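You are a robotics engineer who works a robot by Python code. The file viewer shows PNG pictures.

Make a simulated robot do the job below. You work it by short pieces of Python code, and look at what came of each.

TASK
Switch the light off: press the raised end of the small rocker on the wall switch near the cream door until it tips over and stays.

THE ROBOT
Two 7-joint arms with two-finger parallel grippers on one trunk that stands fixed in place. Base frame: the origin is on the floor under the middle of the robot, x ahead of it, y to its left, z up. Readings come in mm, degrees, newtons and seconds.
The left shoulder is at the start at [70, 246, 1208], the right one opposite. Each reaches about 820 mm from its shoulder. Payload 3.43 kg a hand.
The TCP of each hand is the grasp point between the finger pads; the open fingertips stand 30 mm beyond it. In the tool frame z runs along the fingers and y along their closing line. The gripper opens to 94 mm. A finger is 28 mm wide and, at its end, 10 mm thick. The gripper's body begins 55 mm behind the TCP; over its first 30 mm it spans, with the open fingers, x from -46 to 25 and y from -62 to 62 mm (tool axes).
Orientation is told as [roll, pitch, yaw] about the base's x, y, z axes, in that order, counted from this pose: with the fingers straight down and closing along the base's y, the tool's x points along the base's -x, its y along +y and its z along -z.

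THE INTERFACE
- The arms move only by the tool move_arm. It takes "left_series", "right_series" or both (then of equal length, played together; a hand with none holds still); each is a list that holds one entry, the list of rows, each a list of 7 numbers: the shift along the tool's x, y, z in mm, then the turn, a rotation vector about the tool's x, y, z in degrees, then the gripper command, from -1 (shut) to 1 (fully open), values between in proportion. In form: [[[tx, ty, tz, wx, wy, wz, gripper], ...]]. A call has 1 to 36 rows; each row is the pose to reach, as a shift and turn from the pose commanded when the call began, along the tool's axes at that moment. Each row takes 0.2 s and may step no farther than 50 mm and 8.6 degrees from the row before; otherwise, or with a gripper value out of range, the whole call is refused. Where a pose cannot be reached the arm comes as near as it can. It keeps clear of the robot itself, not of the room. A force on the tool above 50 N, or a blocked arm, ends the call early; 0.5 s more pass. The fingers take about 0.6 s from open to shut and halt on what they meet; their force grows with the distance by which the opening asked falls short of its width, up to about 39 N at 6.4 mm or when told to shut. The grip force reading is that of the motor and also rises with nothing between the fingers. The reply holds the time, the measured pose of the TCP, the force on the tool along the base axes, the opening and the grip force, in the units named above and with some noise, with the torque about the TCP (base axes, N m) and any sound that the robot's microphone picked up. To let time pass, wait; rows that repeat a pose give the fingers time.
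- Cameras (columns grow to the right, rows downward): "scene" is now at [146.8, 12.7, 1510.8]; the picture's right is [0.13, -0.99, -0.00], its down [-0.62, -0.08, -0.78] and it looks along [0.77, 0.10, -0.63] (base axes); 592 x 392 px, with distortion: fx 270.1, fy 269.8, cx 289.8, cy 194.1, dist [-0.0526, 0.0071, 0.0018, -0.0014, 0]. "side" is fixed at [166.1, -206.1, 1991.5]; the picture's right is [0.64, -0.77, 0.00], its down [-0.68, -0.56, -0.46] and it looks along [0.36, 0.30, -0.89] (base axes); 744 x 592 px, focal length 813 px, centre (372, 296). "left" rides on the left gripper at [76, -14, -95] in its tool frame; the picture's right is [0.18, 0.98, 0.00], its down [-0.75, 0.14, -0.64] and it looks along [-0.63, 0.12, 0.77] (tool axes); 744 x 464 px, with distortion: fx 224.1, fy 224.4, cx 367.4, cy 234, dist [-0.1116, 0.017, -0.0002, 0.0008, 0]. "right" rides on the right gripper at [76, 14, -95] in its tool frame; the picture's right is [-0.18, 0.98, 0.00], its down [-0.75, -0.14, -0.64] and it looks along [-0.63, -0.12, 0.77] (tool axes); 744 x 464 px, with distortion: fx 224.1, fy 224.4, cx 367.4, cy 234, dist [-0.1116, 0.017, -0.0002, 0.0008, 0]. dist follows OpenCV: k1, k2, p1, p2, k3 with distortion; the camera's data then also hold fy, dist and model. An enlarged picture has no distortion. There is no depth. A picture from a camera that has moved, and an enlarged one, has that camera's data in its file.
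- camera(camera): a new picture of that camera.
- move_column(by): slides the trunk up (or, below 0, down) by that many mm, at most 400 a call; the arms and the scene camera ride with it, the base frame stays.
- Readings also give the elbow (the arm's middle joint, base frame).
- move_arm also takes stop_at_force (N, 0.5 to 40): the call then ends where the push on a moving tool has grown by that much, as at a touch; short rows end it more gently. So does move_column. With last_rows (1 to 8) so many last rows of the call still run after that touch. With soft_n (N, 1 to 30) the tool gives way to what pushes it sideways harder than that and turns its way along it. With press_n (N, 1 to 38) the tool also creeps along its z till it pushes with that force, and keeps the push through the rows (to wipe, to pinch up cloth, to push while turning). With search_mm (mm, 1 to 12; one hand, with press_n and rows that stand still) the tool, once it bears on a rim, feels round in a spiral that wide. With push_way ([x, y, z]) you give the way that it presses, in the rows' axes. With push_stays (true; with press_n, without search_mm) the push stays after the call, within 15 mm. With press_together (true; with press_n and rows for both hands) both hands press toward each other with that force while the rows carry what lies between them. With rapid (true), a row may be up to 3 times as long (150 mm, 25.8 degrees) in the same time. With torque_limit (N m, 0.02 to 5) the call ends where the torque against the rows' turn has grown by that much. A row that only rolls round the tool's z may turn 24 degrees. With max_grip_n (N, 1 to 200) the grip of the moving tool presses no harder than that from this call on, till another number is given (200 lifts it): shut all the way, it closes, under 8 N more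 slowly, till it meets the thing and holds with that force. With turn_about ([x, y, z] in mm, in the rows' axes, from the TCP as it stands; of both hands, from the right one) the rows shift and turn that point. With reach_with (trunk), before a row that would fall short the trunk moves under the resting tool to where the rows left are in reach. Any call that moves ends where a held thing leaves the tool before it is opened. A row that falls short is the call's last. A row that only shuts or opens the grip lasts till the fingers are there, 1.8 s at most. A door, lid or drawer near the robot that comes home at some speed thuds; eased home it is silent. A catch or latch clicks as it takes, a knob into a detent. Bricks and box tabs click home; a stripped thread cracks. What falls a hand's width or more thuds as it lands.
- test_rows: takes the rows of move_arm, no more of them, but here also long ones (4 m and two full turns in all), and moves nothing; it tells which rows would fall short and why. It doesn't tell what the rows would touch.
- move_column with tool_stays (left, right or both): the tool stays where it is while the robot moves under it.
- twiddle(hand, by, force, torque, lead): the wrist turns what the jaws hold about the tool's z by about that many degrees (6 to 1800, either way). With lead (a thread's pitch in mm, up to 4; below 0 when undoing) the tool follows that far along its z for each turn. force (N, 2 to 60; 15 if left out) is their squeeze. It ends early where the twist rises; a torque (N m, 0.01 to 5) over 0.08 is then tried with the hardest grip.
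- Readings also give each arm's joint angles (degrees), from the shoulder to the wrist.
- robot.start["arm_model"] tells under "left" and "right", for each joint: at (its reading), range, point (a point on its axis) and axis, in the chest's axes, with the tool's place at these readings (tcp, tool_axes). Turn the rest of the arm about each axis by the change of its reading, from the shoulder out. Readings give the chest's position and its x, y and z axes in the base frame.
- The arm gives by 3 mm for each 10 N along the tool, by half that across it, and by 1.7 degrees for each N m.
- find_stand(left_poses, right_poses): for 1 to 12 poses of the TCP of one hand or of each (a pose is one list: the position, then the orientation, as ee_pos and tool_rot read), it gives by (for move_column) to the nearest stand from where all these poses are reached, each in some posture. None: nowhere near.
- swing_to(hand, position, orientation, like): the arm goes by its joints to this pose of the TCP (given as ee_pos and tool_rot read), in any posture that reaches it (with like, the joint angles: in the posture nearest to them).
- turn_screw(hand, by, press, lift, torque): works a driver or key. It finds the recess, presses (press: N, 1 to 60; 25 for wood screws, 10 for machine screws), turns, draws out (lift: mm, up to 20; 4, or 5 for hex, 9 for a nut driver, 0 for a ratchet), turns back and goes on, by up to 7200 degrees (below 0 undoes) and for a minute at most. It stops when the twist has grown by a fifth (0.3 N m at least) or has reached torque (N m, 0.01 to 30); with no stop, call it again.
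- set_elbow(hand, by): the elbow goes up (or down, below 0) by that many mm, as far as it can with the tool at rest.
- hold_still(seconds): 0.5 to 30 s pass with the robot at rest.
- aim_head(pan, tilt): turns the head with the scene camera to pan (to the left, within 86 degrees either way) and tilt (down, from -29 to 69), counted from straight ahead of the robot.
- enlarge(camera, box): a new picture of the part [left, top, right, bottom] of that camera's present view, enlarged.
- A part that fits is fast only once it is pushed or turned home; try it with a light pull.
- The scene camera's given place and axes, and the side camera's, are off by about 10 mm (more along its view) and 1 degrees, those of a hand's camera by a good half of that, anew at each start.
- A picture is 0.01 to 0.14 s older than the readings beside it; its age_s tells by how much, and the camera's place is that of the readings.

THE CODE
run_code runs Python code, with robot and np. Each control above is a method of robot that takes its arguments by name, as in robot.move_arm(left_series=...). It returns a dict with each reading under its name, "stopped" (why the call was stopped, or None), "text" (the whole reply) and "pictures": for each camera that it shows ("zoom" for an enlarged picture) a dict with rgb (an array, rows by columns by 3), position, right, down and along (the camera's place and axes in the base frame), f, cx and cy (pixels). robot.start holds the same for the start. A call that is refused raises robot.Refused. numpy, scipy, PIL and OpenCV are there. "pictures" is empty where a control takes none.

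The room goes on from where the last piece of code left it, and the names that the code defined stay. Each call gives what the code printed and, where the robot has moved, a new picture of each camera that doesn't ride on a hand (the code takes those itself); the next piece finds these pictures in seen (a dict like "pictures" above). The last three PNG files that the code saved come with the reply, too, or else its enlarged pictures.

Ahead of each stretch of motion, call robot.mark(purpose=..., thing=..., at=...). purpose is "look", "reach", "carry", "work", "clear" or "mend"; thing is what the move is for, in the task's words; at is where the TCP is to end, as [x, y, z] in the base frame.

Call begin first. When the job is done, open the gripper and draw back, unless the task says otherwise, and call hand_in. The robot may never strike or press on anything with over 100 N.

Request:
begin()

```text
The code runs in /workdir/runs/start0.
t: 0.0
left_ee_pos: [539.6, 143.2, 1391.8]
left_tool_rot: [0.0, -0.2, -0.1]
left_force: [0.1, 0.0, -0.5]
left_wrist_torque: [0.02, -0.01, -0.01]
left_finger_gap: 94.0
left_gripper_force: 0.1
left_joint angles: [147.7, -0.7, 26.3, 39.2, 42.0, -142.9, 73.9]
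left_elbow: [244.1, 230.3, 1440.6]
right_ee_pos: [527.4, -293.8, 1431.7]
right_tool_rot: [0.0, -0.1, 0.0]
right_force: [-0.1, -0.6, -0.9]
right_wrist_torque: [-0.01, -0.01, 0.01]
right_finger_gap: 93.8
right_gripper_force: 0.0
right_joint angles: [148.7, 6.6, 6.5, 30.9, 96.4, 163.0, 103.9]
right_elbow: [245.3, -274.6, 1440.4]
trunk travel left (down, up): [-788.0, 52.0]
chest position: [-0.1, 0.8, 1208.4]
chest axes: [[1.0, 0.0004, -0.0001], [-0.0004, 1.0, 0.0001], [0.0001, -0.0001, 1.0]]
head pan, tilt: [7.5, 39.0]
at 0 s; pictures: scene, side
```

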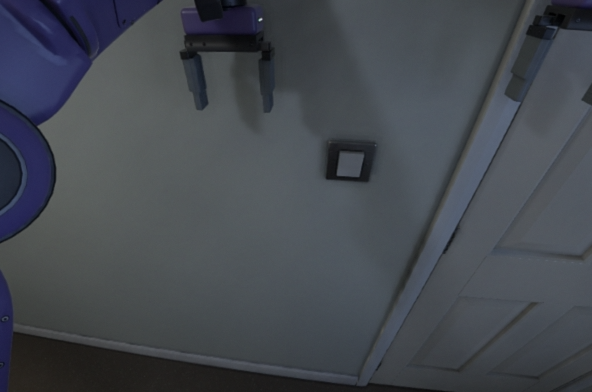

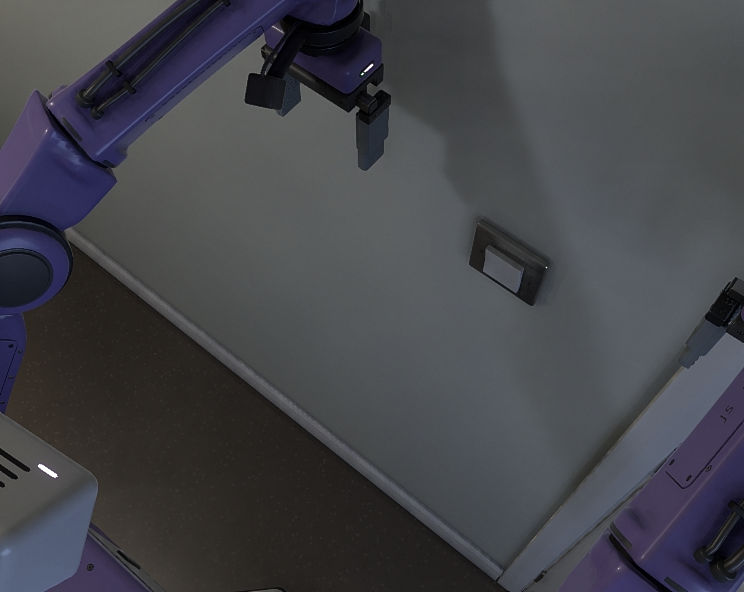

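```python
from PIL import Image
print(robot.start.keys())
for k,p in robot.start['pictures'].items():
    print(k,{a:b for a,b in p.items() if a!='rgb'})
z1=robot.enlarge(camera='scene',box=[310,125,390,195])
z2=robot.enlarge(camera='side',box=[450,200,570,320])
for z in (z1,z2):
    print(z['text'])
    print({a:b for a,b in z['pictures']['zoom'].items() if a!='rgb'}, z['pictures']['zoom']['rgb'].shape)
def save(p,name,g=1.0):
    a=np.clip(p['rgb'].astype(float)*g,0,255).astype(np.uint8)
    Image.fromarray(a).save(name)
save(z1['pictures']['zoom'],'z1.png',2);save(z2['pictures']['zoom'],'z2.png',1.7)
print(robot.start['arm_model'])
```

```text
dict_keys(['stopped', 'text', 't', 'left_ee_pos', 'left_tool_rot', 'left_force', 'left_wrist_torque', 'left_finger_gap', 'left_gripper_force', 'left_joint angles', 'left_elbow', 'right_ee_pos', 'right_tool_rot', 'right_force', 'right_wrist_torque', 'right_finger_gap', 'right_gripper_force', 'right_joint angles', 'right_elbow', 'trunk travel left (down, up)', 'chest position', 'chest axes', 'head pan, tilt', 'pictures', 'arm_model'])
scene {'position': array([ 146.8,   12.7, 1510.8]), 'right': array([ 1.315e-01, -9.913e-01, -1.000e-04]), 'down': array([-0.6241, -0.0827, -0.7769]), 'along': array([ 0.7702,  0.1022, -0.6296]), 'f': 270.1, 'cx': 289.8, 'cy': 194.1, 'fy': 269.8, 'dist': array([-0.0526,  0.0071,  0.0018, -0.0014,  0.    ]), 'model': 'radial', 'age_s': 0.105}
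right {'position': array([ 451. , -280.5, 1525.7]), 'right': array([0.183 , 0.9831, 0.0015]), 'down': array([ 0.7532, -0.1411,  0.6425]), 'along': array([ 0.6319, -0.1164, -0.7663]), 'f': 224.1, 'cx': 367.4, 'cy': 234.0, 'fy': 224.4, 'dist': array([-0.1116,  0.017 , -0.0002,  0.0008,  0.    ]), 'model': 'radial', 'age_s': 0.12}
left {'position': array([ 461.9,  128.8, 1487.3]), 'right': array([-1.816e-01,  9.834e-01,  1.000e-04]), 'down': array([0.7537, 0.1391, 0.6423]), 'along': array([ 0.6316,  0.1167, -0.7665]), 'f': 224.1, 'cx': 367.4, 'cy': 234.0, 'fy': 224.4, 'dist': array([-0.1116,  0.017 , -0.0002,  0.0008,  0.    ]), 'model': 'radial', 'age_s': 0.124}
side {'position': array([ 166.1, -206.1, 1991.5]), 'right': array([ 0.6372, -0.7707,  0.    ]), 'down': array([-0.683 , -0.5646, -0.4634]), 'along': array([ 0.3572,  0.2953, -0.8861]), 'f': 813.3, 'cx': 372.0, 'cy': 296.0, 'age_s': 0.129}
5.52 times; it has an f, cx and cy of its own
{'position': array([ 146.8,   12.7, 1510.8]), 'right': array([ 1.315e-01, -9.913e-01, -1.000e-04]), 'down': array([-0.6241, -0.0827, -0.7769]), 'along': array([ 0.7702,  0.1022, -0.6296]), 'f': 1492.0, 'cx': -40.5, 'cy': 387.4, 'age_s': 0.105} (393, 592, 3)
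4.93 times; it has an f, cx and cy of its own
{'position': array([ 166.1, -206.1, 1991.5]), 'right': array([ 0.6372, -0.7707,  0.    ]), 'down': array([-0.683 , -0.5646, -0.4634]), 'along': array([ 0.3572,  0.2953, -0.8861]), 'f': 4012.0, 'cx': -308.8, 'cy': 473.6, 'age_s': 0.129} (592, 744, 3)
{'left': {'at': [147.71, -0.72, 26.26, 39.2, 41.99, -142.85, 73.95], 'range': [[-66.0, 170.0], [-23.0, 147.0], [-147.0, 147.0], [2.0, 144.0], [-164.0, 164.0], [-164.0, 164.0], [-172.0, 172.0]], 'point': [[69.8, 177.1, 0.1], [69.8, 246.3, 0.1], [116.2, 245.3, 73.5], [246.8, 229.6, 230.5], [334.9, 208.6, 294.9], [537.6, 142.8, 374.3], [537.7, 142.8, 319.3]], 'axis': [[0.0, -1.0, 0.0001], [-0.8454, 0.0, 0.5341], [-0.534, 0.0124, -0.8454], [0.3801, 0.8967, -0.2269], [-0.8912, 0.2893, -0.3494], [-0.8339, -0.2383, 0.4979], [-0.0025, -0.0009, 1.0]], 'slides': [False, False, False, False, False, False, False], 'tcp': [538.0, 143.0, 184.3], 'tool_axes': [[-1.0, 0.0019, -0.0025], [0.0019, 1.0, 0.0009], [0.0025, 0.0009, -1.0]]}, 'right': {'at': [148.68, 6.63, 6.48, 30.91, 96.44, 163.03, 103.93], 'range': [[-66.0, 170.0], [-23.0, 147.0], [-147.0, 147.0], [2.0, 144.0], [-164.0, 164.0], [-164.0, 164.0], [-172.0, 172.0]], 'point': [[69.8, -177.0, 0.1], [69.8, -246.2, 0.1], [114.7, -256.2, 73.8], [244.7, -276.3, 230.8], [325.2, -285.4, 306.8], [525.9, -294.8, 413.4], [526.0, -294.8, 358.4]], 'axis': [[0.0, -1.0, 0.0001], [0.8544, 0.0, -0.5197], [0.5162, -0.1155, 0.8487], [-0.0368, 0.987, 0.1566], [0.8824, -0.0415, 0.4686], [0.8414, 0.2088, -0.4985], [0.0018, 0.0005, -1.0]], 'slides': [False, False, False, False, False, False, False], 'tcp': [526.2, -294.7, 223.4], 'tool_axes': [[-1.0, -0.0002, -0.0018], [-0.0002, 1.0, 0.0005], [0.0018, 0.0005, -1.0]]}}
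at 0 s; pictures: z1.png, z2.png
```

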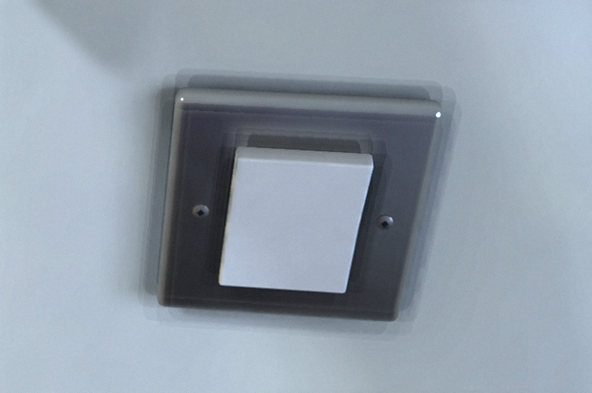

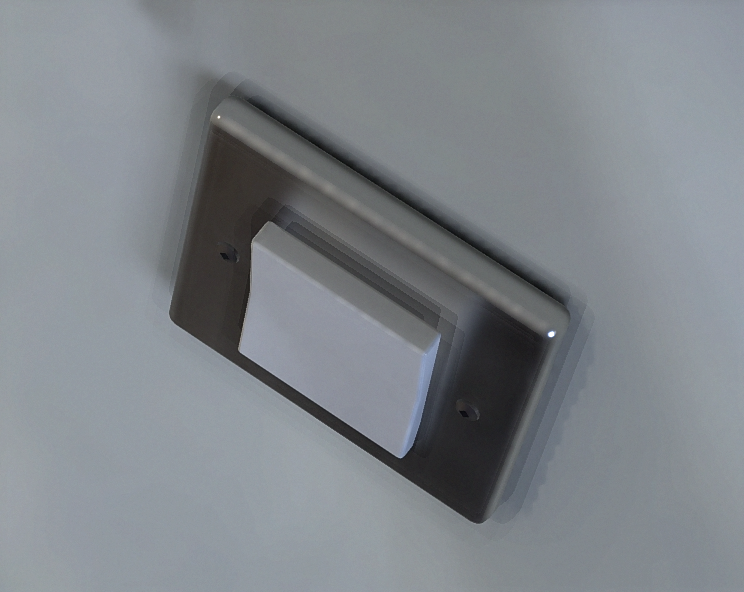

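```python
import cv2
def ray(p,u,v):
    if 'dist' in p and p.get('dist') is not None:
        K=np.array([[p['f'],0,p['cx']],[0,p.get('fy',p['f']),p['cy']],[0,0,1]])
        x,y=cv2.undistortPointsIter(np.array([[[u,v]]],float),K,np.array(p['dist']),None,None,(3,100,1e-9))[0,0]
    else:
        x,y=(u-p['cx'])/p['f'],(v-p['cy'])/p['f']
    d=p['along']+x*p['right']+y*p['down']
    return np.array(p['position'],float),d/np.linalg.norm(d)
def tri(rs):
    A=np.zeros((3,3));b=np.zeros(3)
    for o,d in rs:
        M=np.eye(3)-np.outer(d,d);A+=M;b+=M@o
    X=np.linalg.solve(A,b)
    return X,[np.linalg.norm(np.cross(X-o,d)) for o,d in rs]
Z1=z1['pictures']['zoom'];Z2=z2['pictures']['zoom']
pts={'screwL':((200,211),(228,254)),'screwR':((386,222),(467,410)),'rTL':((237,157),(252,241)),'rTR':((371,166),(425,353)),'rBL':((219,283),(239,349)),'rBR':((345,293),(402,458)),'pBL':((158,303),(171,319)),'pBR':((393,320),(481,522))}
for k,(a,b) in pts.items():
    X,e=tri([ray(Z1,*a),ray(Z2,*b)]);print(k,X.round(1),np.round(e,1))
cl=robot.camera(camera='left')['pictures']['left'];cr=robot.camera(camera='right')['pictures']['right']
save(cl,'l.png',1.5);save(cr,'r.png',1.5)
```

```text
screwL [ 585.9  -11.2 1238.1] [0.4 0.4]
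screwR [ 587.   -73.3 1238.2] [0.3 0.3]
rTL [ 576.5  -20.4 1265.3] [0.5 0.5]
rTR [ 578.2  -63.4 1264.1] [0.2 0.2]
rBL [ 582.4  -20.6 1211.5] [0.3 0.3]
rBR [ 583.6  -64.1 1210.4] [0.2 0.2]
pBL [ 5.8620e+02 -6.0000e-01  1.1982e+03] [0. 0.]
pBR [ 589.4  -83.9 1196.1] [0.3 0.3]
at 0 s; pictures: l.png, r.png
```

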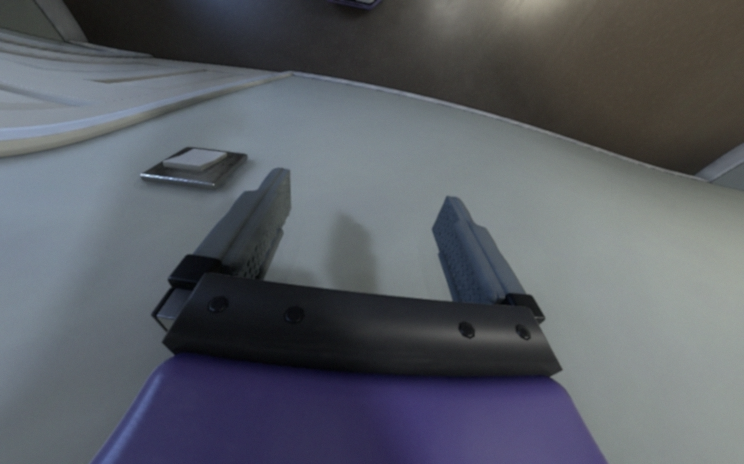

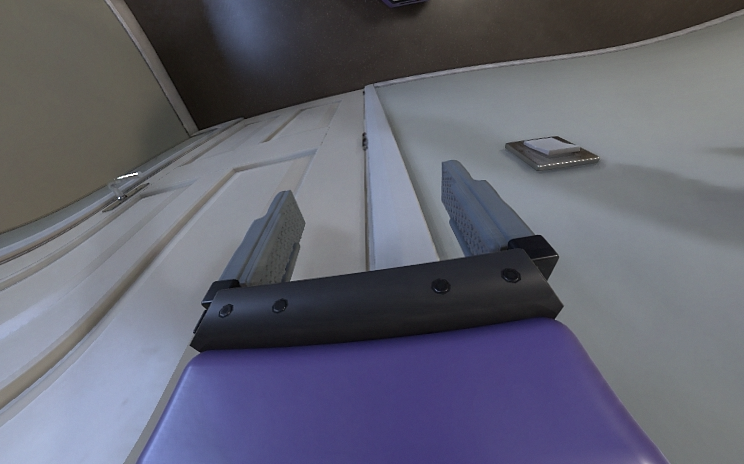

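```python
Z3=robot.enlarge(camera='left',box=[130,130,260,205])['pictures']['zoom']
Z4=robot.enlarge(camera='right',box=[490,115,615,190])['pictures']['zoom']
save(Z3,'z3.png',1.6);save(Z4,'z4.png',1.6)
for z in (Z3,Z4):print({a:b for a,b in z.items() if a!='rgb'})
```

```text
{'position': array([ 461.9,  128.8, 1487.3]), 'right': array([-1.816e-01,  9.834e-01,  1.000e-04]), 'down': array([0.7537, 0.1391, 0.6423]), 'along': array([ 0.6316,  0.1167, -0.7665]), 'f': 986.0, 'cx': 1230.6, 'cy': 565.0, 'age_s': 0.124}
{'position': array([ 451. , -280.5, 1525.7]), 'right': array([0.183 , 0.9831, 0.0015]), 'down': array([ 0.7532, -0.1411,  0.6425]), 'along': array([ 0.6319, -0.1164, -0.7663]), 'f': 1004.5, 'cx': -570.8, 'cy': 648.9, 'age_s': 0.12}
at 0 s; pictures: z3.png, z4.png
```

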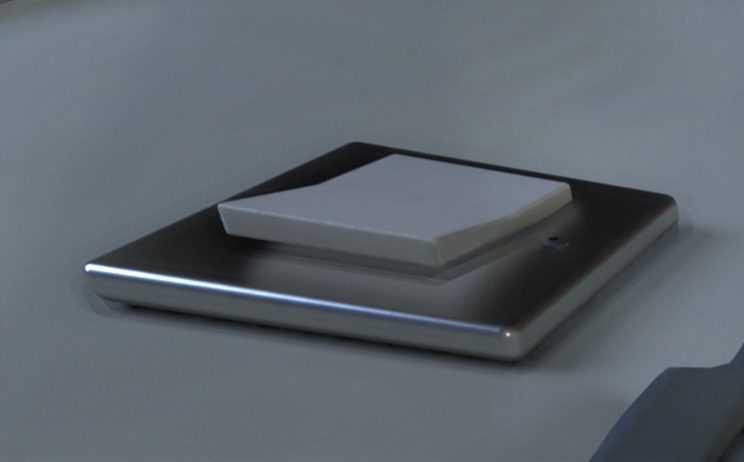

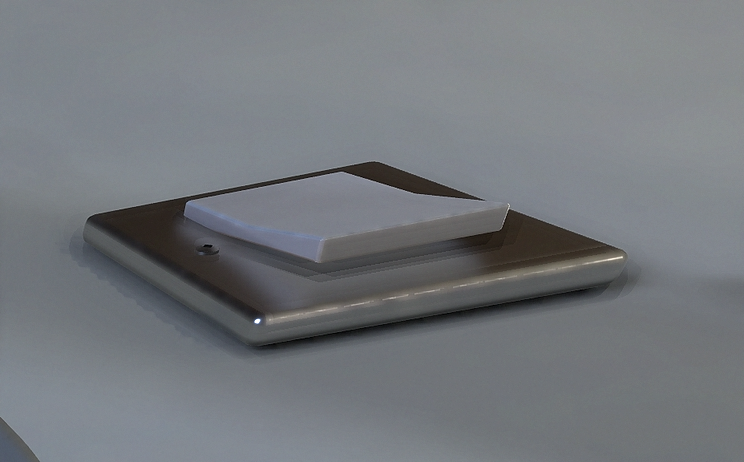

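```python
P={'rTL':[(Z1,237,157),(Z2,252,241),(Z3,436,240),(Z4,509,204)],
'rTR':[(Z1,371,166),(Z2,425,353),(Z3,218,205),(Z4,321,240)],
'rBL':[(Z1,219,283),(Z2,239,349),(Z3,570,184),(Z4,342,172)],
'rBR':[(Z1,345,293),(Z2,402,458),(Z3,394,154),(Z4,186,203)],
'sL':[(Z1,200,211),(Z2,228,254),(Z3,555,242)],'sR':[(Z1,386,222),(Z2,467,410),(Z4,207,248)]}
for k,v in P.items():
    X,e=tri([ray(*a) for a in v]);print(k,X.round(1),np.round(e,1))
    if len(v)==4:
        X,e=tri([ray(*a) for a in v[2:]]);print('   hands',X.round(1),np.round(e,1))
from scipy.spatial.transform import Rotation as Rot
R0=np.diag([-1.,1,-1])
def Rm(rpy): return Rot.from_euler('xyz',rpy,degrees=True).as_matrix()@R0
def rpy(R): return Rot.from_matrix(R@R0.T).as_euler('xyz',degrees=True)
for p in (-45,-60,-90): print(p,Rm([0,p,0]).round(2))
S=robot.start
def rows_to(hand,cur,poses,grips):
    p0,R_=cur
    out=[]
    for (p,R),g in zip(poses,grips):
        out.append([*(R_.T@(np.array(p)-p0)),*Rot.from_matrix(R_.T@R).as_rotvec(degrees=True),g])
    return [[list(map(float,r)) for r in out]]
for h in ('left','right'):
    cur=(np.array(S[h+'_ee_pos']),Rm(S[h+'_tool_rot']))
    for pitch in (-45,-60,-75,-88):
      for yaw in (0, -20 if h=='left' else 20):
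        R=Rm([0,pitch,yaw]);tip=np.array([577,-42,1256.])
        tcp=tip-30*R[:,2]
        r=robot.test_rows(**{h+'_series':rows_to(h,cur,[(tcp-[40,0,0],R),(tcp,R)],[-1,-1])})
        print(h,pitch,yaw,r['text'])
```

```text
rTL [ 576.2  -25.1 1266.9] [4.6 4.7 7.4 5.9]
   hands [ 576.7  -32.2 1267.6] [3.6 3.6]
rTR [ 576.4  -68.3 1267.5] [5.6 4.3 7.6 6. ]
   hands [ 576.6  -75.7 1269. ] [3.3 3.3]
rBL [ 583.1  -25.5 1211.8] [4.7 5.  7.  6. ]
   hands [ 583.6  -32.1 1212.2] [3.2 3.2]
rBR [ 583.1  -69.  1212.5] [5.1 4.7 7.  5.7]
   hands [ 583.5  -75.6 1213.7] [2.9 2.9]
sL [ 582.9  -14.  1245.2] [5.4 1.5 6.5]
sR [ 589.4  -74.8 1233.3] [2.8 2.6 4.5]
-45 [[-0.71  0.    0.71]
 [ 0.    1.    0.  ]
 [-0.71  0.   -0.71]]
-60 [[-0.5   0.    0.87]
 [ 0.    1.    0.  ]
 [-0.87  0.   -0.5 ]]
-90 [[-0.  0.  1.]
 [ 0.  1.  0.]
 [-1.  0. -0.]]
left -45 0 every row is in reach
left -45 -20 every row is in reach
left -60 0 every row is in reach
left -60 -20 every row is in reach
left -75 0 every row is in reach
left -75 -20 every row is in reach
left -88 0 every row is in reach
left -88 -20 every row is in reach
right -45 0 right hand would fall short: row 1, 2 (row 1: joint 1, 7 at its end (1 is at the shoulder); short by 172.0 mm and 26.0 degrees; another posture of the arm reaches the last pose; with reach_with the robot looks for a place from which the rows are in reach)
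right -45 20 right hand would fall short: row 1, 2 (row 1: joint 1, 7 at its end (1 is at the shoulder); short by 138.0 mm and 23.0 degrees; another posture of the arm reaches the last pose; with reach_with the robot looks for a place from which the rows are in reach)
right -60 0 right hand would fall short: row 1, 2 (row 1: joint 1, 7 at its end (1 is at the shoulder); short by 199.0 mm and 39.0 degrees; another posture of the arm reaches the last pose; with reach_with the robot looks for a place from which the rows are in reach)
right -60 20 right hand would fall short: row 1, 2 (row 1: joint 1, 7 at its end (1 is at the shoulder); short by 174.0 mm and 37.0 degrees; another posture of the arm reaches the last pose; with reach_with the robot looks for a place from which the rows are in reach)
right -75 0 right hand would fall short: row 1, 2 (row 1: joint 1, 7 at its end (1 is at the shoulder); short by 217.0 mm and 54.0 degrees; another posture of the arm reaches the last pose; with reach_with the robot looks for a place from which the rows are in reach)
right -75 20 right hand would fall short: row 1, 2 (row 1: joint 1, 7 at its end (1 is at the shoulder); short by 197.0 mm and 51.0 degrees; another posture of the arm reaches the last pose; with reach_with the robot looks for a place from which the rows are in reach)
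right -88 0 right hand would fall short: row 1, 2 (row 1: joint 1, 7 at its end (1 is at the shoulder); short by 230.0 mm and 66.0 degrees; another posture of the arm reaches the last pose; with reach_with the robot looks for a place from which the rows are in reach)
right -88 20 right hand would fall short: row 1, 2 (row 1: joint 1, 7 at its end (1 is at the shoulder); short by 214.0 mm and 64.0 degrees; another posture of the arm reaches the last pose; with reach_with the robot looks for a place from which the rows are in reach)
at 0 s; pictures: scene, side
```

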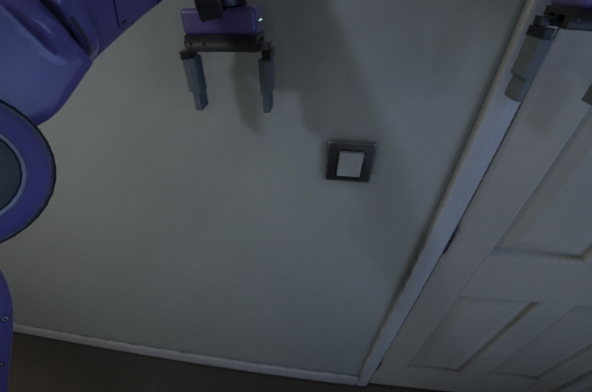

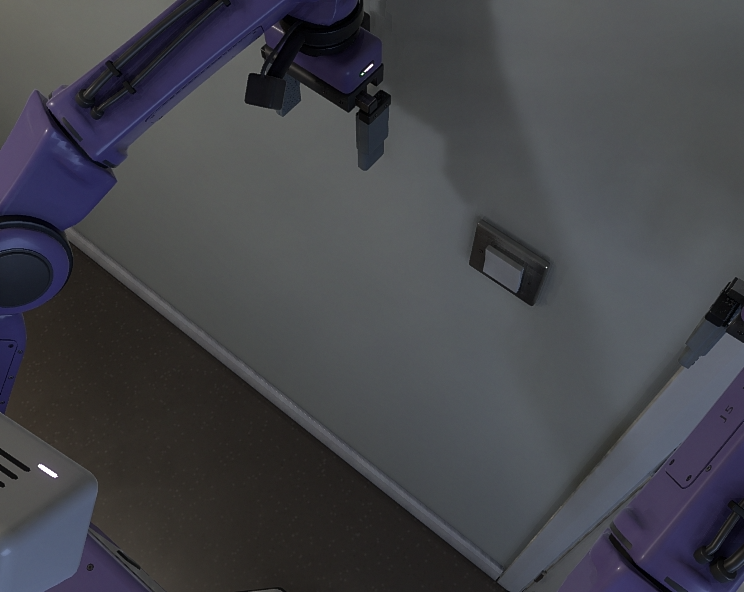

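```python
Rp=Rm([0,-70,0])
contact=np.array([578.,-48,1257])
tcp_c=contact-30*Rp[:,2]+11*Rp[:,0]
pre=tcp_c-[35,0,0]
print(tcp_c,pre)
p0=np.array(S['left_ee_pos']);Rs=Rm(S['left_tool_rot'])
rv=Rot.from_matrix(Rs.T@Rp).as_rotvec()
N=14;poses=[];gr=[]
c1=p0+[-35,-40,-25];c2=pre+[-25,15,10]
for i in range(1,N+1):
    t=i/N;s=0.5*t+0.5*(3*t*t-2*t**3)
    p=(1-s)**3*p0+3*(1-s)**2*s*c1+3*(1-s)*s*s*c2+s**3*pre
    poses.append((p,Rs@Rot.from_rotvec(rv*s).as_matrix()));gr.append(max(-1,1-2*i/7))
rows=rows_to('left',(p0,Rs),poses,gr)
t=robot.test_rows(left_series=rows);print(t['text'])
if 'every row is in reach' in t['text']:
    robot.mark(purpose='reach',thing='raised end of the rocker on the wall switch',at=[float(x) for x in pre])
    r=robot.move_arm(left_series=rows);print(r['text'])
    cur=(pre.copy(),Rp.copy())
    cl=robot.camera(camera='left')['pictures']['left'];save(cl,'l.png',1.5)
```

```text
[ 546.0469998   -48.         1256.92398547] [ 511.0469998   -48.         1256.92398547]
every row is in reach
t: 3.5
left_ee_pos: [510.5, -48.8, 1257.5]
left_tool_rot: [-0.1, -69.9, 0.2]
left_force: [1.0, 0.1, 0.2]
left_wrist_torque: [0.03, -0.01, 0.0]
left_finger_gap: 0.0
left_gripper_force: 27.4
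left_joint angles: [169.0, -8.8, 48.7, 109.4, -81.4, -54.7, 131.7]
left_elbow: [141.8, 179.5, 1482.9]
right_ee_pos: [527.7, -293.7, 1431.5]
right_tool_rot: [0.0, -0.1, 0.0]
right_force: [0.7, 0.0, -0.4]
right_wrist_torque: [0.02, 0.0, 0.04]
right_finger_gap: 93.8
right_gripper_force: 0.0
right_joint angles: [148.4, 6.5, 6.1, 30.4, 96.0, 163.9, 103.0]
right_elbow: [244.8, -277.0, 1437.4]
left joints allow a turn about the tool's z of: [300.0, -40.0]
trunk travel left (down, up): [-788.0, 52.0]
chest position: [-0.1, 0.9, 1208.0]
chest axes: [[1.0, 0.0, -0.0002], [0.0, 1.0, 0.0], [0.0002, 0.0, 1.0]]
head pan, tilt: [7.5, 39.0]
at 4 s; pictures: scene, side, l.png
```

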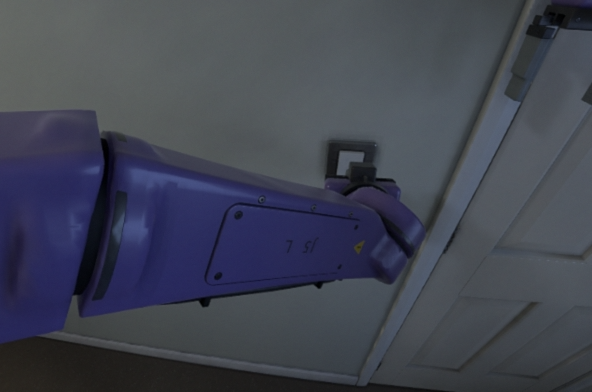

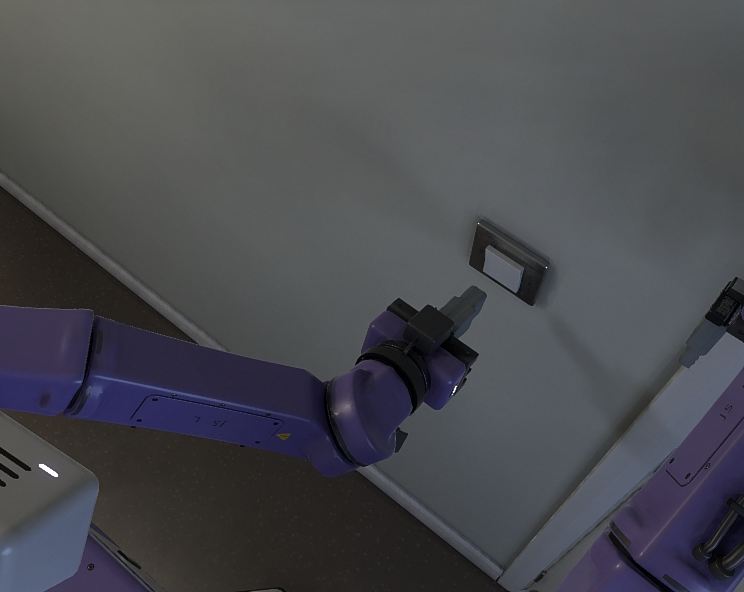

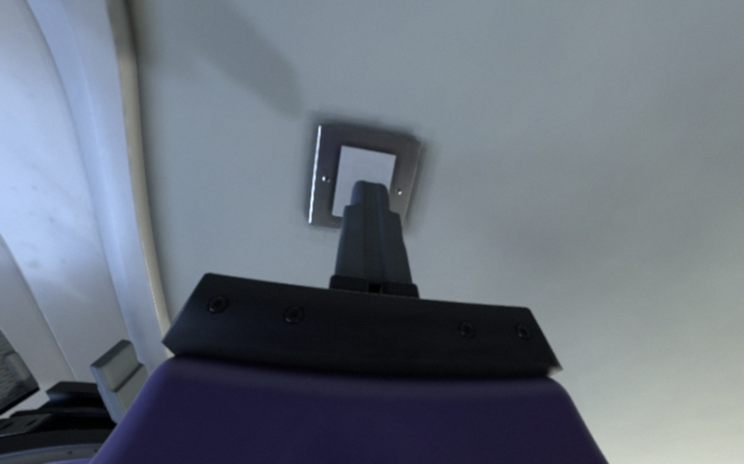

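```python
Z5=robot.enlarge(camera='left',box=[295,110,435,240])['pictures']['zoom']
Z6=robot.enlarge(camera='side',box=[430,205,570,335])['pictures']['zoom']
Z7=robot.enlarge(camera='right',box=[470,70,630,190])['pictures']['zoom']
save(Z5,'z5.png',1.5);save(Z6,'z6.png',1.7);save(Z7,'z7.png',1.6)
def proj(p,X):
    d=np.array(X)-p['position'];z=d@p['along']
    return np.array([p['cx']+p['f']*(d@p['right'])/z,p['cy']+p['f']*(d@p['down'])/z])
tcp=np.array(r['left_ee_pos']);Rr=Rm(r['left_tool_rot'])
for z in (Z5,Z6,Z7):
    print({a:b for a,b in z.items() if a!='rgb'})
    print([proj(z,tcp+Rr@np.array([a,b,30])).round() for a in (-11,11) for b in (-10,10)])
```

```text
{'position': array([ 394.8,  -63.2, 1219.7]), 'right': array([-0.064 ,  0.9826, -0.1742]), 'down': array([-0.3447,  0.142 ,  0.9279]), 'along': array([0.9365, 0.1195, 0.3296]), 'f': 760.8, 'cx': 381.0, 'cy': 441.0, 'age_s': 0.111}
[array([322., 365.]), array([421., 380.]), array([339., 265.]), array([447., 284.])]
{'position': array([ 166.1, -206.1, 1991.5]), 'right': array([ 0.6372, -0.7707,  0.    ]), 'down': array([-0.683 , -0.5646, -0.4634]), 'along': array([ 0.3572,  0.2953, -0.8861]), 'f': 3703.4, 'cx': -210.9, 'cy': 414.4, 'age_s': 0.116}
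[array([354., 414.]), array([281., 364.]), array([322., 479.]), array([251., 429.])]
{'position': array([ 451.4, -280.4, 1525.5]), 'right': array([0.1833, 0.983 , 0.0012]), 'down': array([ 0.7533, -0.1413,  0.6423]), 'along': array([ 0.6316, -0.1168, -0.7665]), 'f': 673.8, 'cx': -265.1, 'cy': 597.5, 'age_s': 0.108}
[array([401., 214.]), array([464., 202.]), array([367., 180.]), array([427., 168.])]
at 4 s; pictures: z5.png, z6.png, z7.png
```

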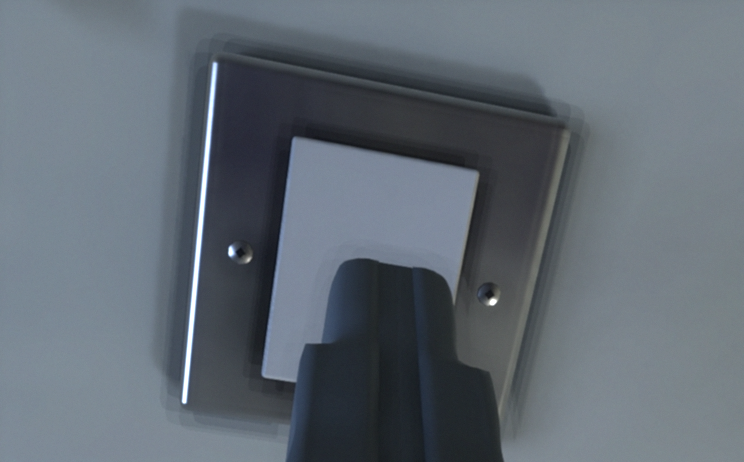

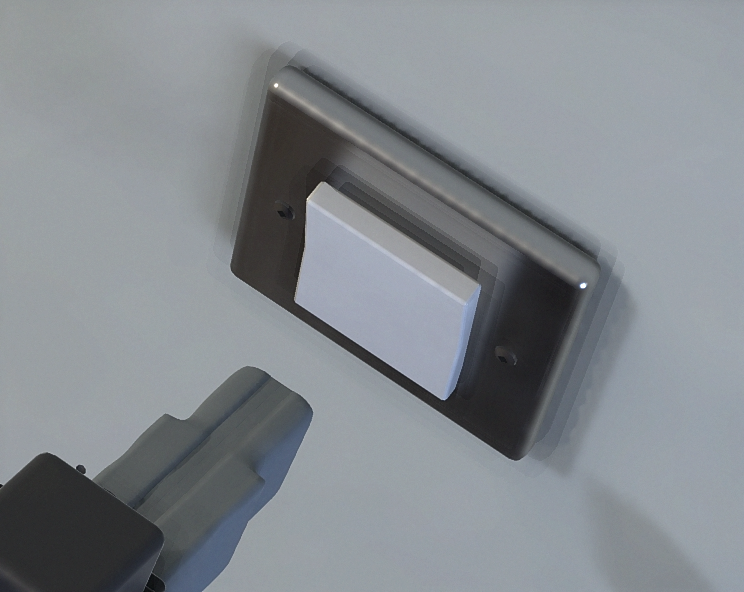

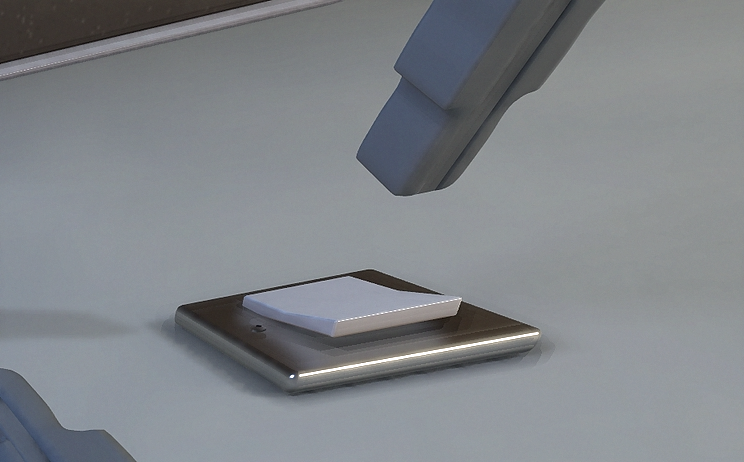

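```python
def onx(p,u,v,x):
    o,d=ray(p,u,v);return o+d*(x-o[0])/d[0]
for k,(u,v,x) in dict(rBR=(293,137,583),rBL=(479,170,583),rTR=(262,377,576.5),sR=(240,252,586.5),sL=(489,294,586.5)).items():
    print(k,onx(Z5,u,v,x).round(1))
for k,a,b in (('rBR',(293,137),(394,154)),('rBL',(479,170),(570,184)),('rTR',(262,377),(218,205))):
    print(k,tri([ray(Z5,*a),ray(Z3,*b)]))
# relative: finger corner vs. rocker corner, from side and right cameras
print('tip upper R',tri([ray(Z6,311,410),ray(Z7,398,195)]))
print('tip upper L',tri([ray(Z6,250,367),ray(Z7,448,187)]))
print('rTR',tri([ray(Z6,466,304),ray(Z7,335,321)]))
print('rTL',tri([ray(Z6,308,200),ray(Z7,461,297)]))
print('pred', [ (tcp+Rr@np.array([a,0,30])).round(1) for a in (-14,-11,11,14)])
```

```text
rBR [ 583.   -72.1 1216. ]
rBL [ 583.   -28.2 1215.5]
rTR [ 576.5  -71.8 1271.6]
sR [ 586.5  -81.3 1244.1]
sL [ 586.5  -18.5 1243.9]
rBR (array([ 585.06237304,  -72.96069137, 1216.59498321]), [np.float64(1.0016883169663708), np.float64(1.0016883169661939)])
rBL (array([ 584.80574234,  -28.94413847, 1216.19117057]), [np.float64(1.2808689496368921), np.float64(1.2808689496369683)])
rTR (array([ 578.20396554,  -72.50671519, 1272.65982219]), [np.float64(0.8153811084621377), np.float64(0.8153811084620158)])
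tip upper R (array([ 542.8221703 ,  -48.3006951 , 1241.98794341]), [np.float64(2.1262480294288046), np.float64(2.1262480294290484)])
tip upper L (array([ 543.60803105,  -30.6382721 , 1240.93283419]), [np.float64(2.0063264172974233), np.float64(2.0063264172975623)])
rTR (array([ 583.40546786,  -61.10477117, 1250.57005244]), [np.float64(2.043570085660407), np.float64(2.0435700856603853)])
rTL (array([ 582.19270326,  -17.18235158, 1251.5574278 ]), [np.float64(2.133766256987062), np.float64(2.133766256987104)])
pred [array([ 543.5,  -48.7, 1260.3]), array([ 542.5,  -48.7, 1257.5]), array([ 534.9,  -48.8, 1236.9]), array([ 533.9,  -48.8, 1234. ])]
at 4 s; pictures: none, as the robot has not moved
```

```python
ds=[5,10,15,20,25,29,32]+list(np.arange(33.5,52,1.25))
poses=[(cur[0]+np.array([d,-1*min(1,d/25),0.5*min(1,d/25)]),Rp) for d in ds]
rows=rows_to('left',cur,poses,[-1]*len(ds))
t=robot.test_rows(left_series=rows);print(t['text'])
if 'every row is in reach' in t['text']:
    robot.mark(purpose='work',thing='raised end of the rocker on the wall switch',at=[555.,-49.,1257.5])
    r=robot.move_arm(left_series=rows,stop_at_force=8);print(r['text'])
    Z5=robot.enlarge(camera='left',box=[280,110,460,270])['pictures']['zoom']
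    Z6=robot.enlarge(camera='side',box=[430,205,570,335])['pictures']['zoom']
    Z7=robot.enlarge(camera='right',box=[490,100,620,190])['pictures']['zoom']
    save(Z5,'z5.png',1.5);save(Z6,'z6.png',1.7);save(Z7,'z7.png',1.6)
```

```text
every row is in reach
t: 8.1
left_ee_pos: [551.1, -48.8, 1257.6]
left_tool_rot: [0.1, -70.2, 0.0]
left_force: [-2.7, 0.4, 2.0]
left_wrist_torque: [-0.01, -0.08, 0.02]
left_finger_gap: 0.0
left_gripper_force: 27.5
left_joint angles: [155.3, -3.4, 50.8, 102.3, -88.3, -62.8, 129.4]
left_elbow: [205.3, 208.3, 1464.6]
right_ee_pos: [526.3, -295.2, 1432.4]
right_tool_rot: [0.0, -0.1, 0.0]
right_force: [0.8, 0.6, -0.1]
right_wrist_torque: [0.02, -0.01, 0.02]
right_finger_gap: 93.8
right_gripper_force: 0.1
right_joint angles: [148.7, 6.7, 6.7, 31.1, 96.6, 162.6, 104.4]
right_elbow: [244.9, -277.1, 1439.4]
left joints allow a turn about the tool's z of: [300.0, -40.0]
trunk travel left (down, up): [-788.0, 52.0]
chest position: [-0.9, -0.7, 1207.6]
chest axes: [[1.0, 0.0, 0.001], [0.0, 1.0, 0.0], [-0.001, 0.0, 1.0]]
head pan, tilt: [7.5, 39.0]
heard: click
stopped in row 20 (left hand): the force on the tool changed by as much as was asked; the commanded pose now lies on the row's line, as far along as the tool got
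at 8 s; pictures: scene, side, z5.png, z6.png, z7.png
```

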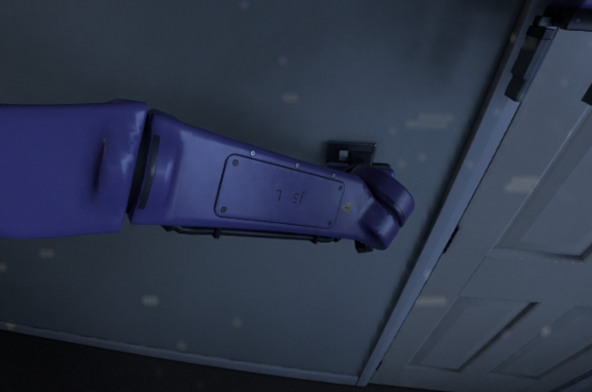

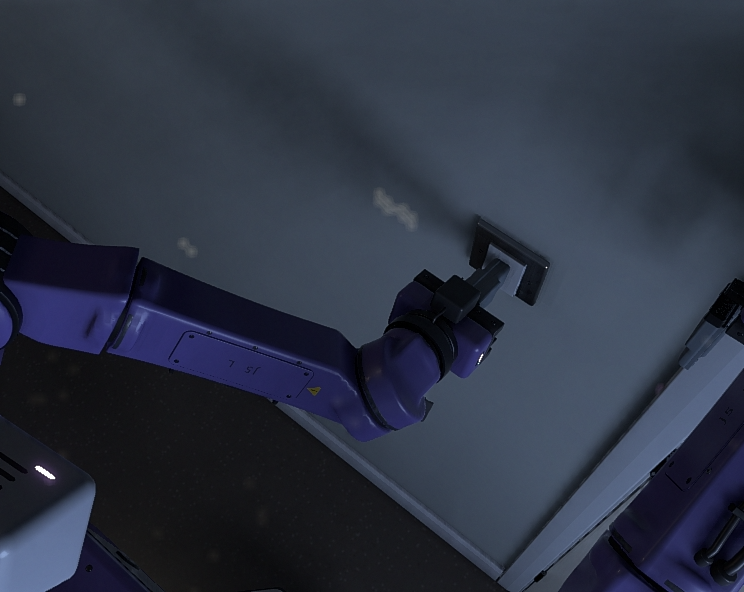

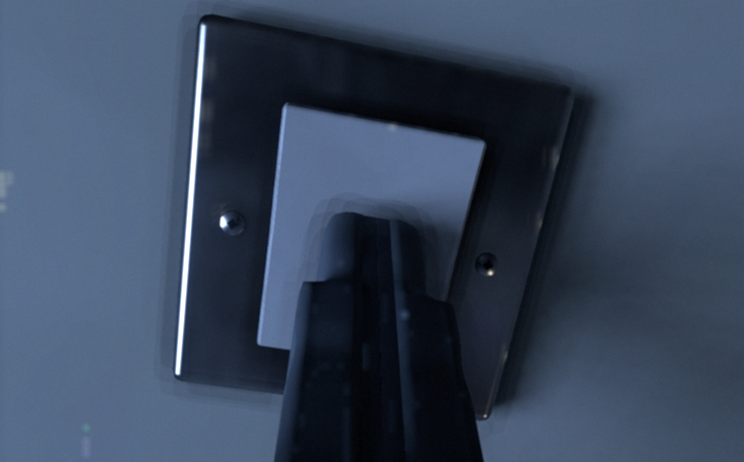

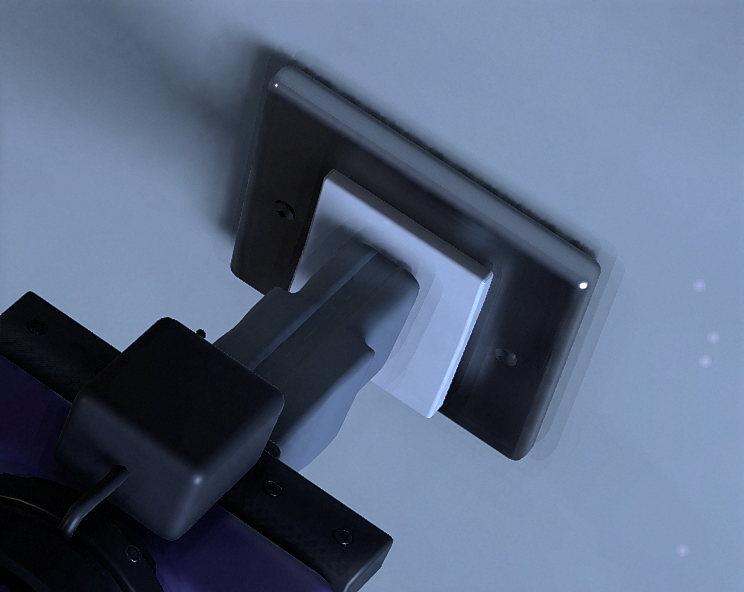

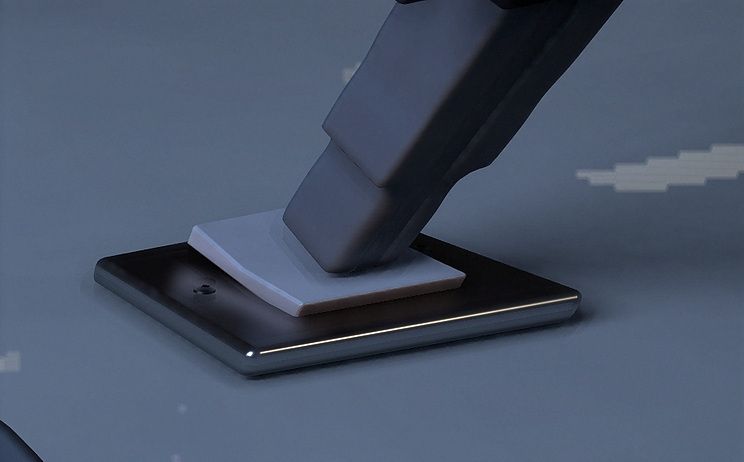

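```python
cur=(np.array(r['left_ee_pos']),Rp)
offs=[(-8,0,0),(-22,0,0),(-38,5,0),(-54,18,0),(-68,38,0),(-77,58,0),(-80,70,0)]
gr=[-1,-1,-0.4,0.3,1,1,1]
poses=[(cur[0]+np.array(o),Rp) for o in offs]
rows=rows_to('left',cur,poses,gr)
t=robot.test_rows(left_series=rows);print(t['text'])
if 'every row is in reach' in t['text']:
    robot.mark(purpose='clear',thing='wall switch',at=[float(x) for x in poses[-1][0]])
    r=robot.move_arm(left_series=rows);print(r['text'])
    Z6=robot.enlarge(camera='side',box=[430,205,570,335])['pictures']['zoom']
    Z7=robot.enlarge(camera='right',box=[490,100,620,190])['pictures']['zoom']
    save(Z6,'z6.png',1.7);save(Z7,'z7.png',1.6)
```

```text
every row is in reach
t: 10.1
left_ee_pos: [472.6, 19.6, 1256.8]
left_tool_rot: [-0.1, -70.1, -0.1]
left_force: [-0.1, 0.2, 0.8]
left_wrist_torque: [0.02, 0.0, -0.03]
left_finger_gap: 94.0
left_gripper_force: 0.0
left_joint angles: [154.2, 19.0, 61.3, 126.1, -90.3, -81.9, 136.4]
left_elbow: [205.8, 317.6, 1456.1]
right_ee_pos: [525.0, -294.4, 1431.0]
right_tool_rot: [0.1, -0.1, 0.0]
right_force: [0.2, 0.9, 0.5]
right_wrist_torque: [0.0, -0.01, -0.03]
right_finger_gap: 93.8
right_gripper_force: 0.0
right_joint angles: [148.8, 6.8, 6.9, 31.3, 96.8, 162.3, 104.7]
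right_elbow: [244.1, -279.1, 1443.0]
left joints allow a turn about the tool's z of: [300.0, -30.0]
trunk travel left (down, up): [-788.0, 52.0]
chest position: [0.6, -0.3, 1208.6]
chest axes: [[1.0, 0.0, 0.0001], [0.0, 1.0, 0.0003], [-0.0001, -0.0003, 1.0]]
head pan, tilt: [7.5, 39.0]
at 10 s; pictures: scene, side, z6.png, z7.png
```

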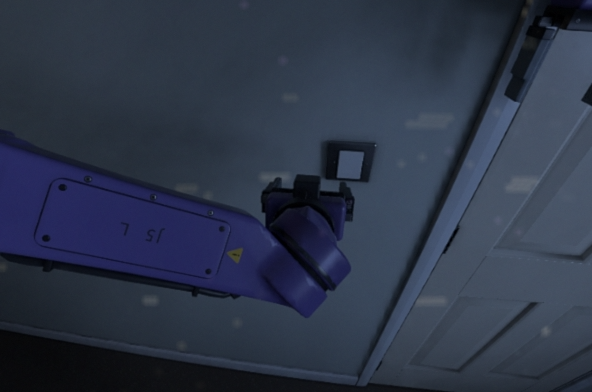

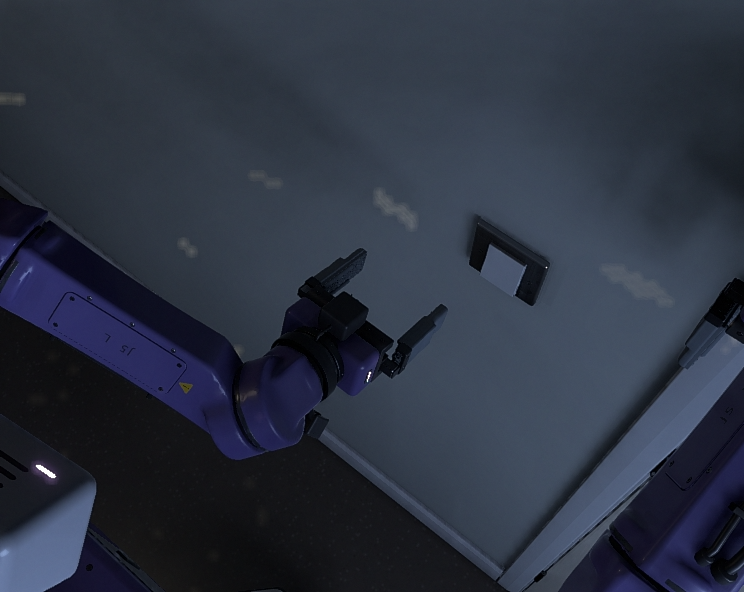

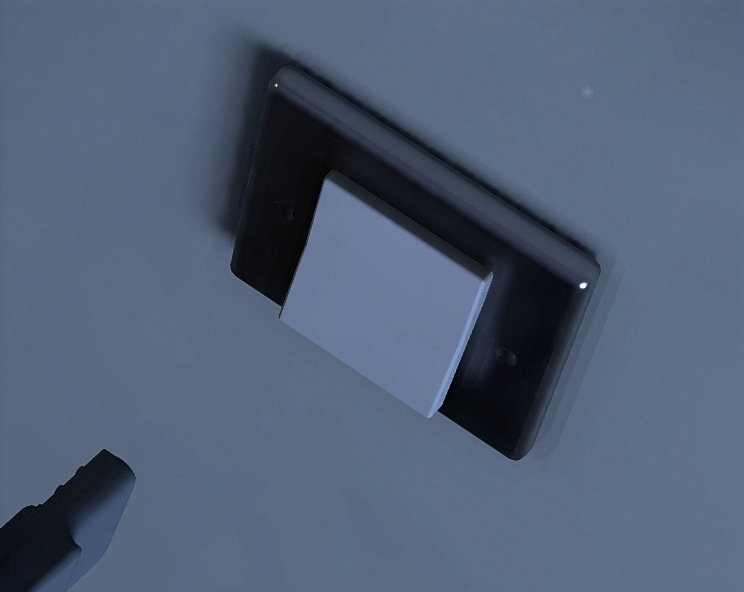

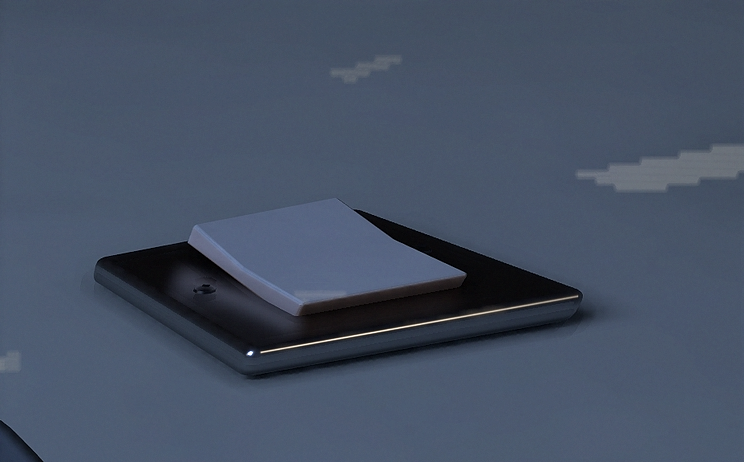

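Request:
hand_in()

```text
Handed in.
```

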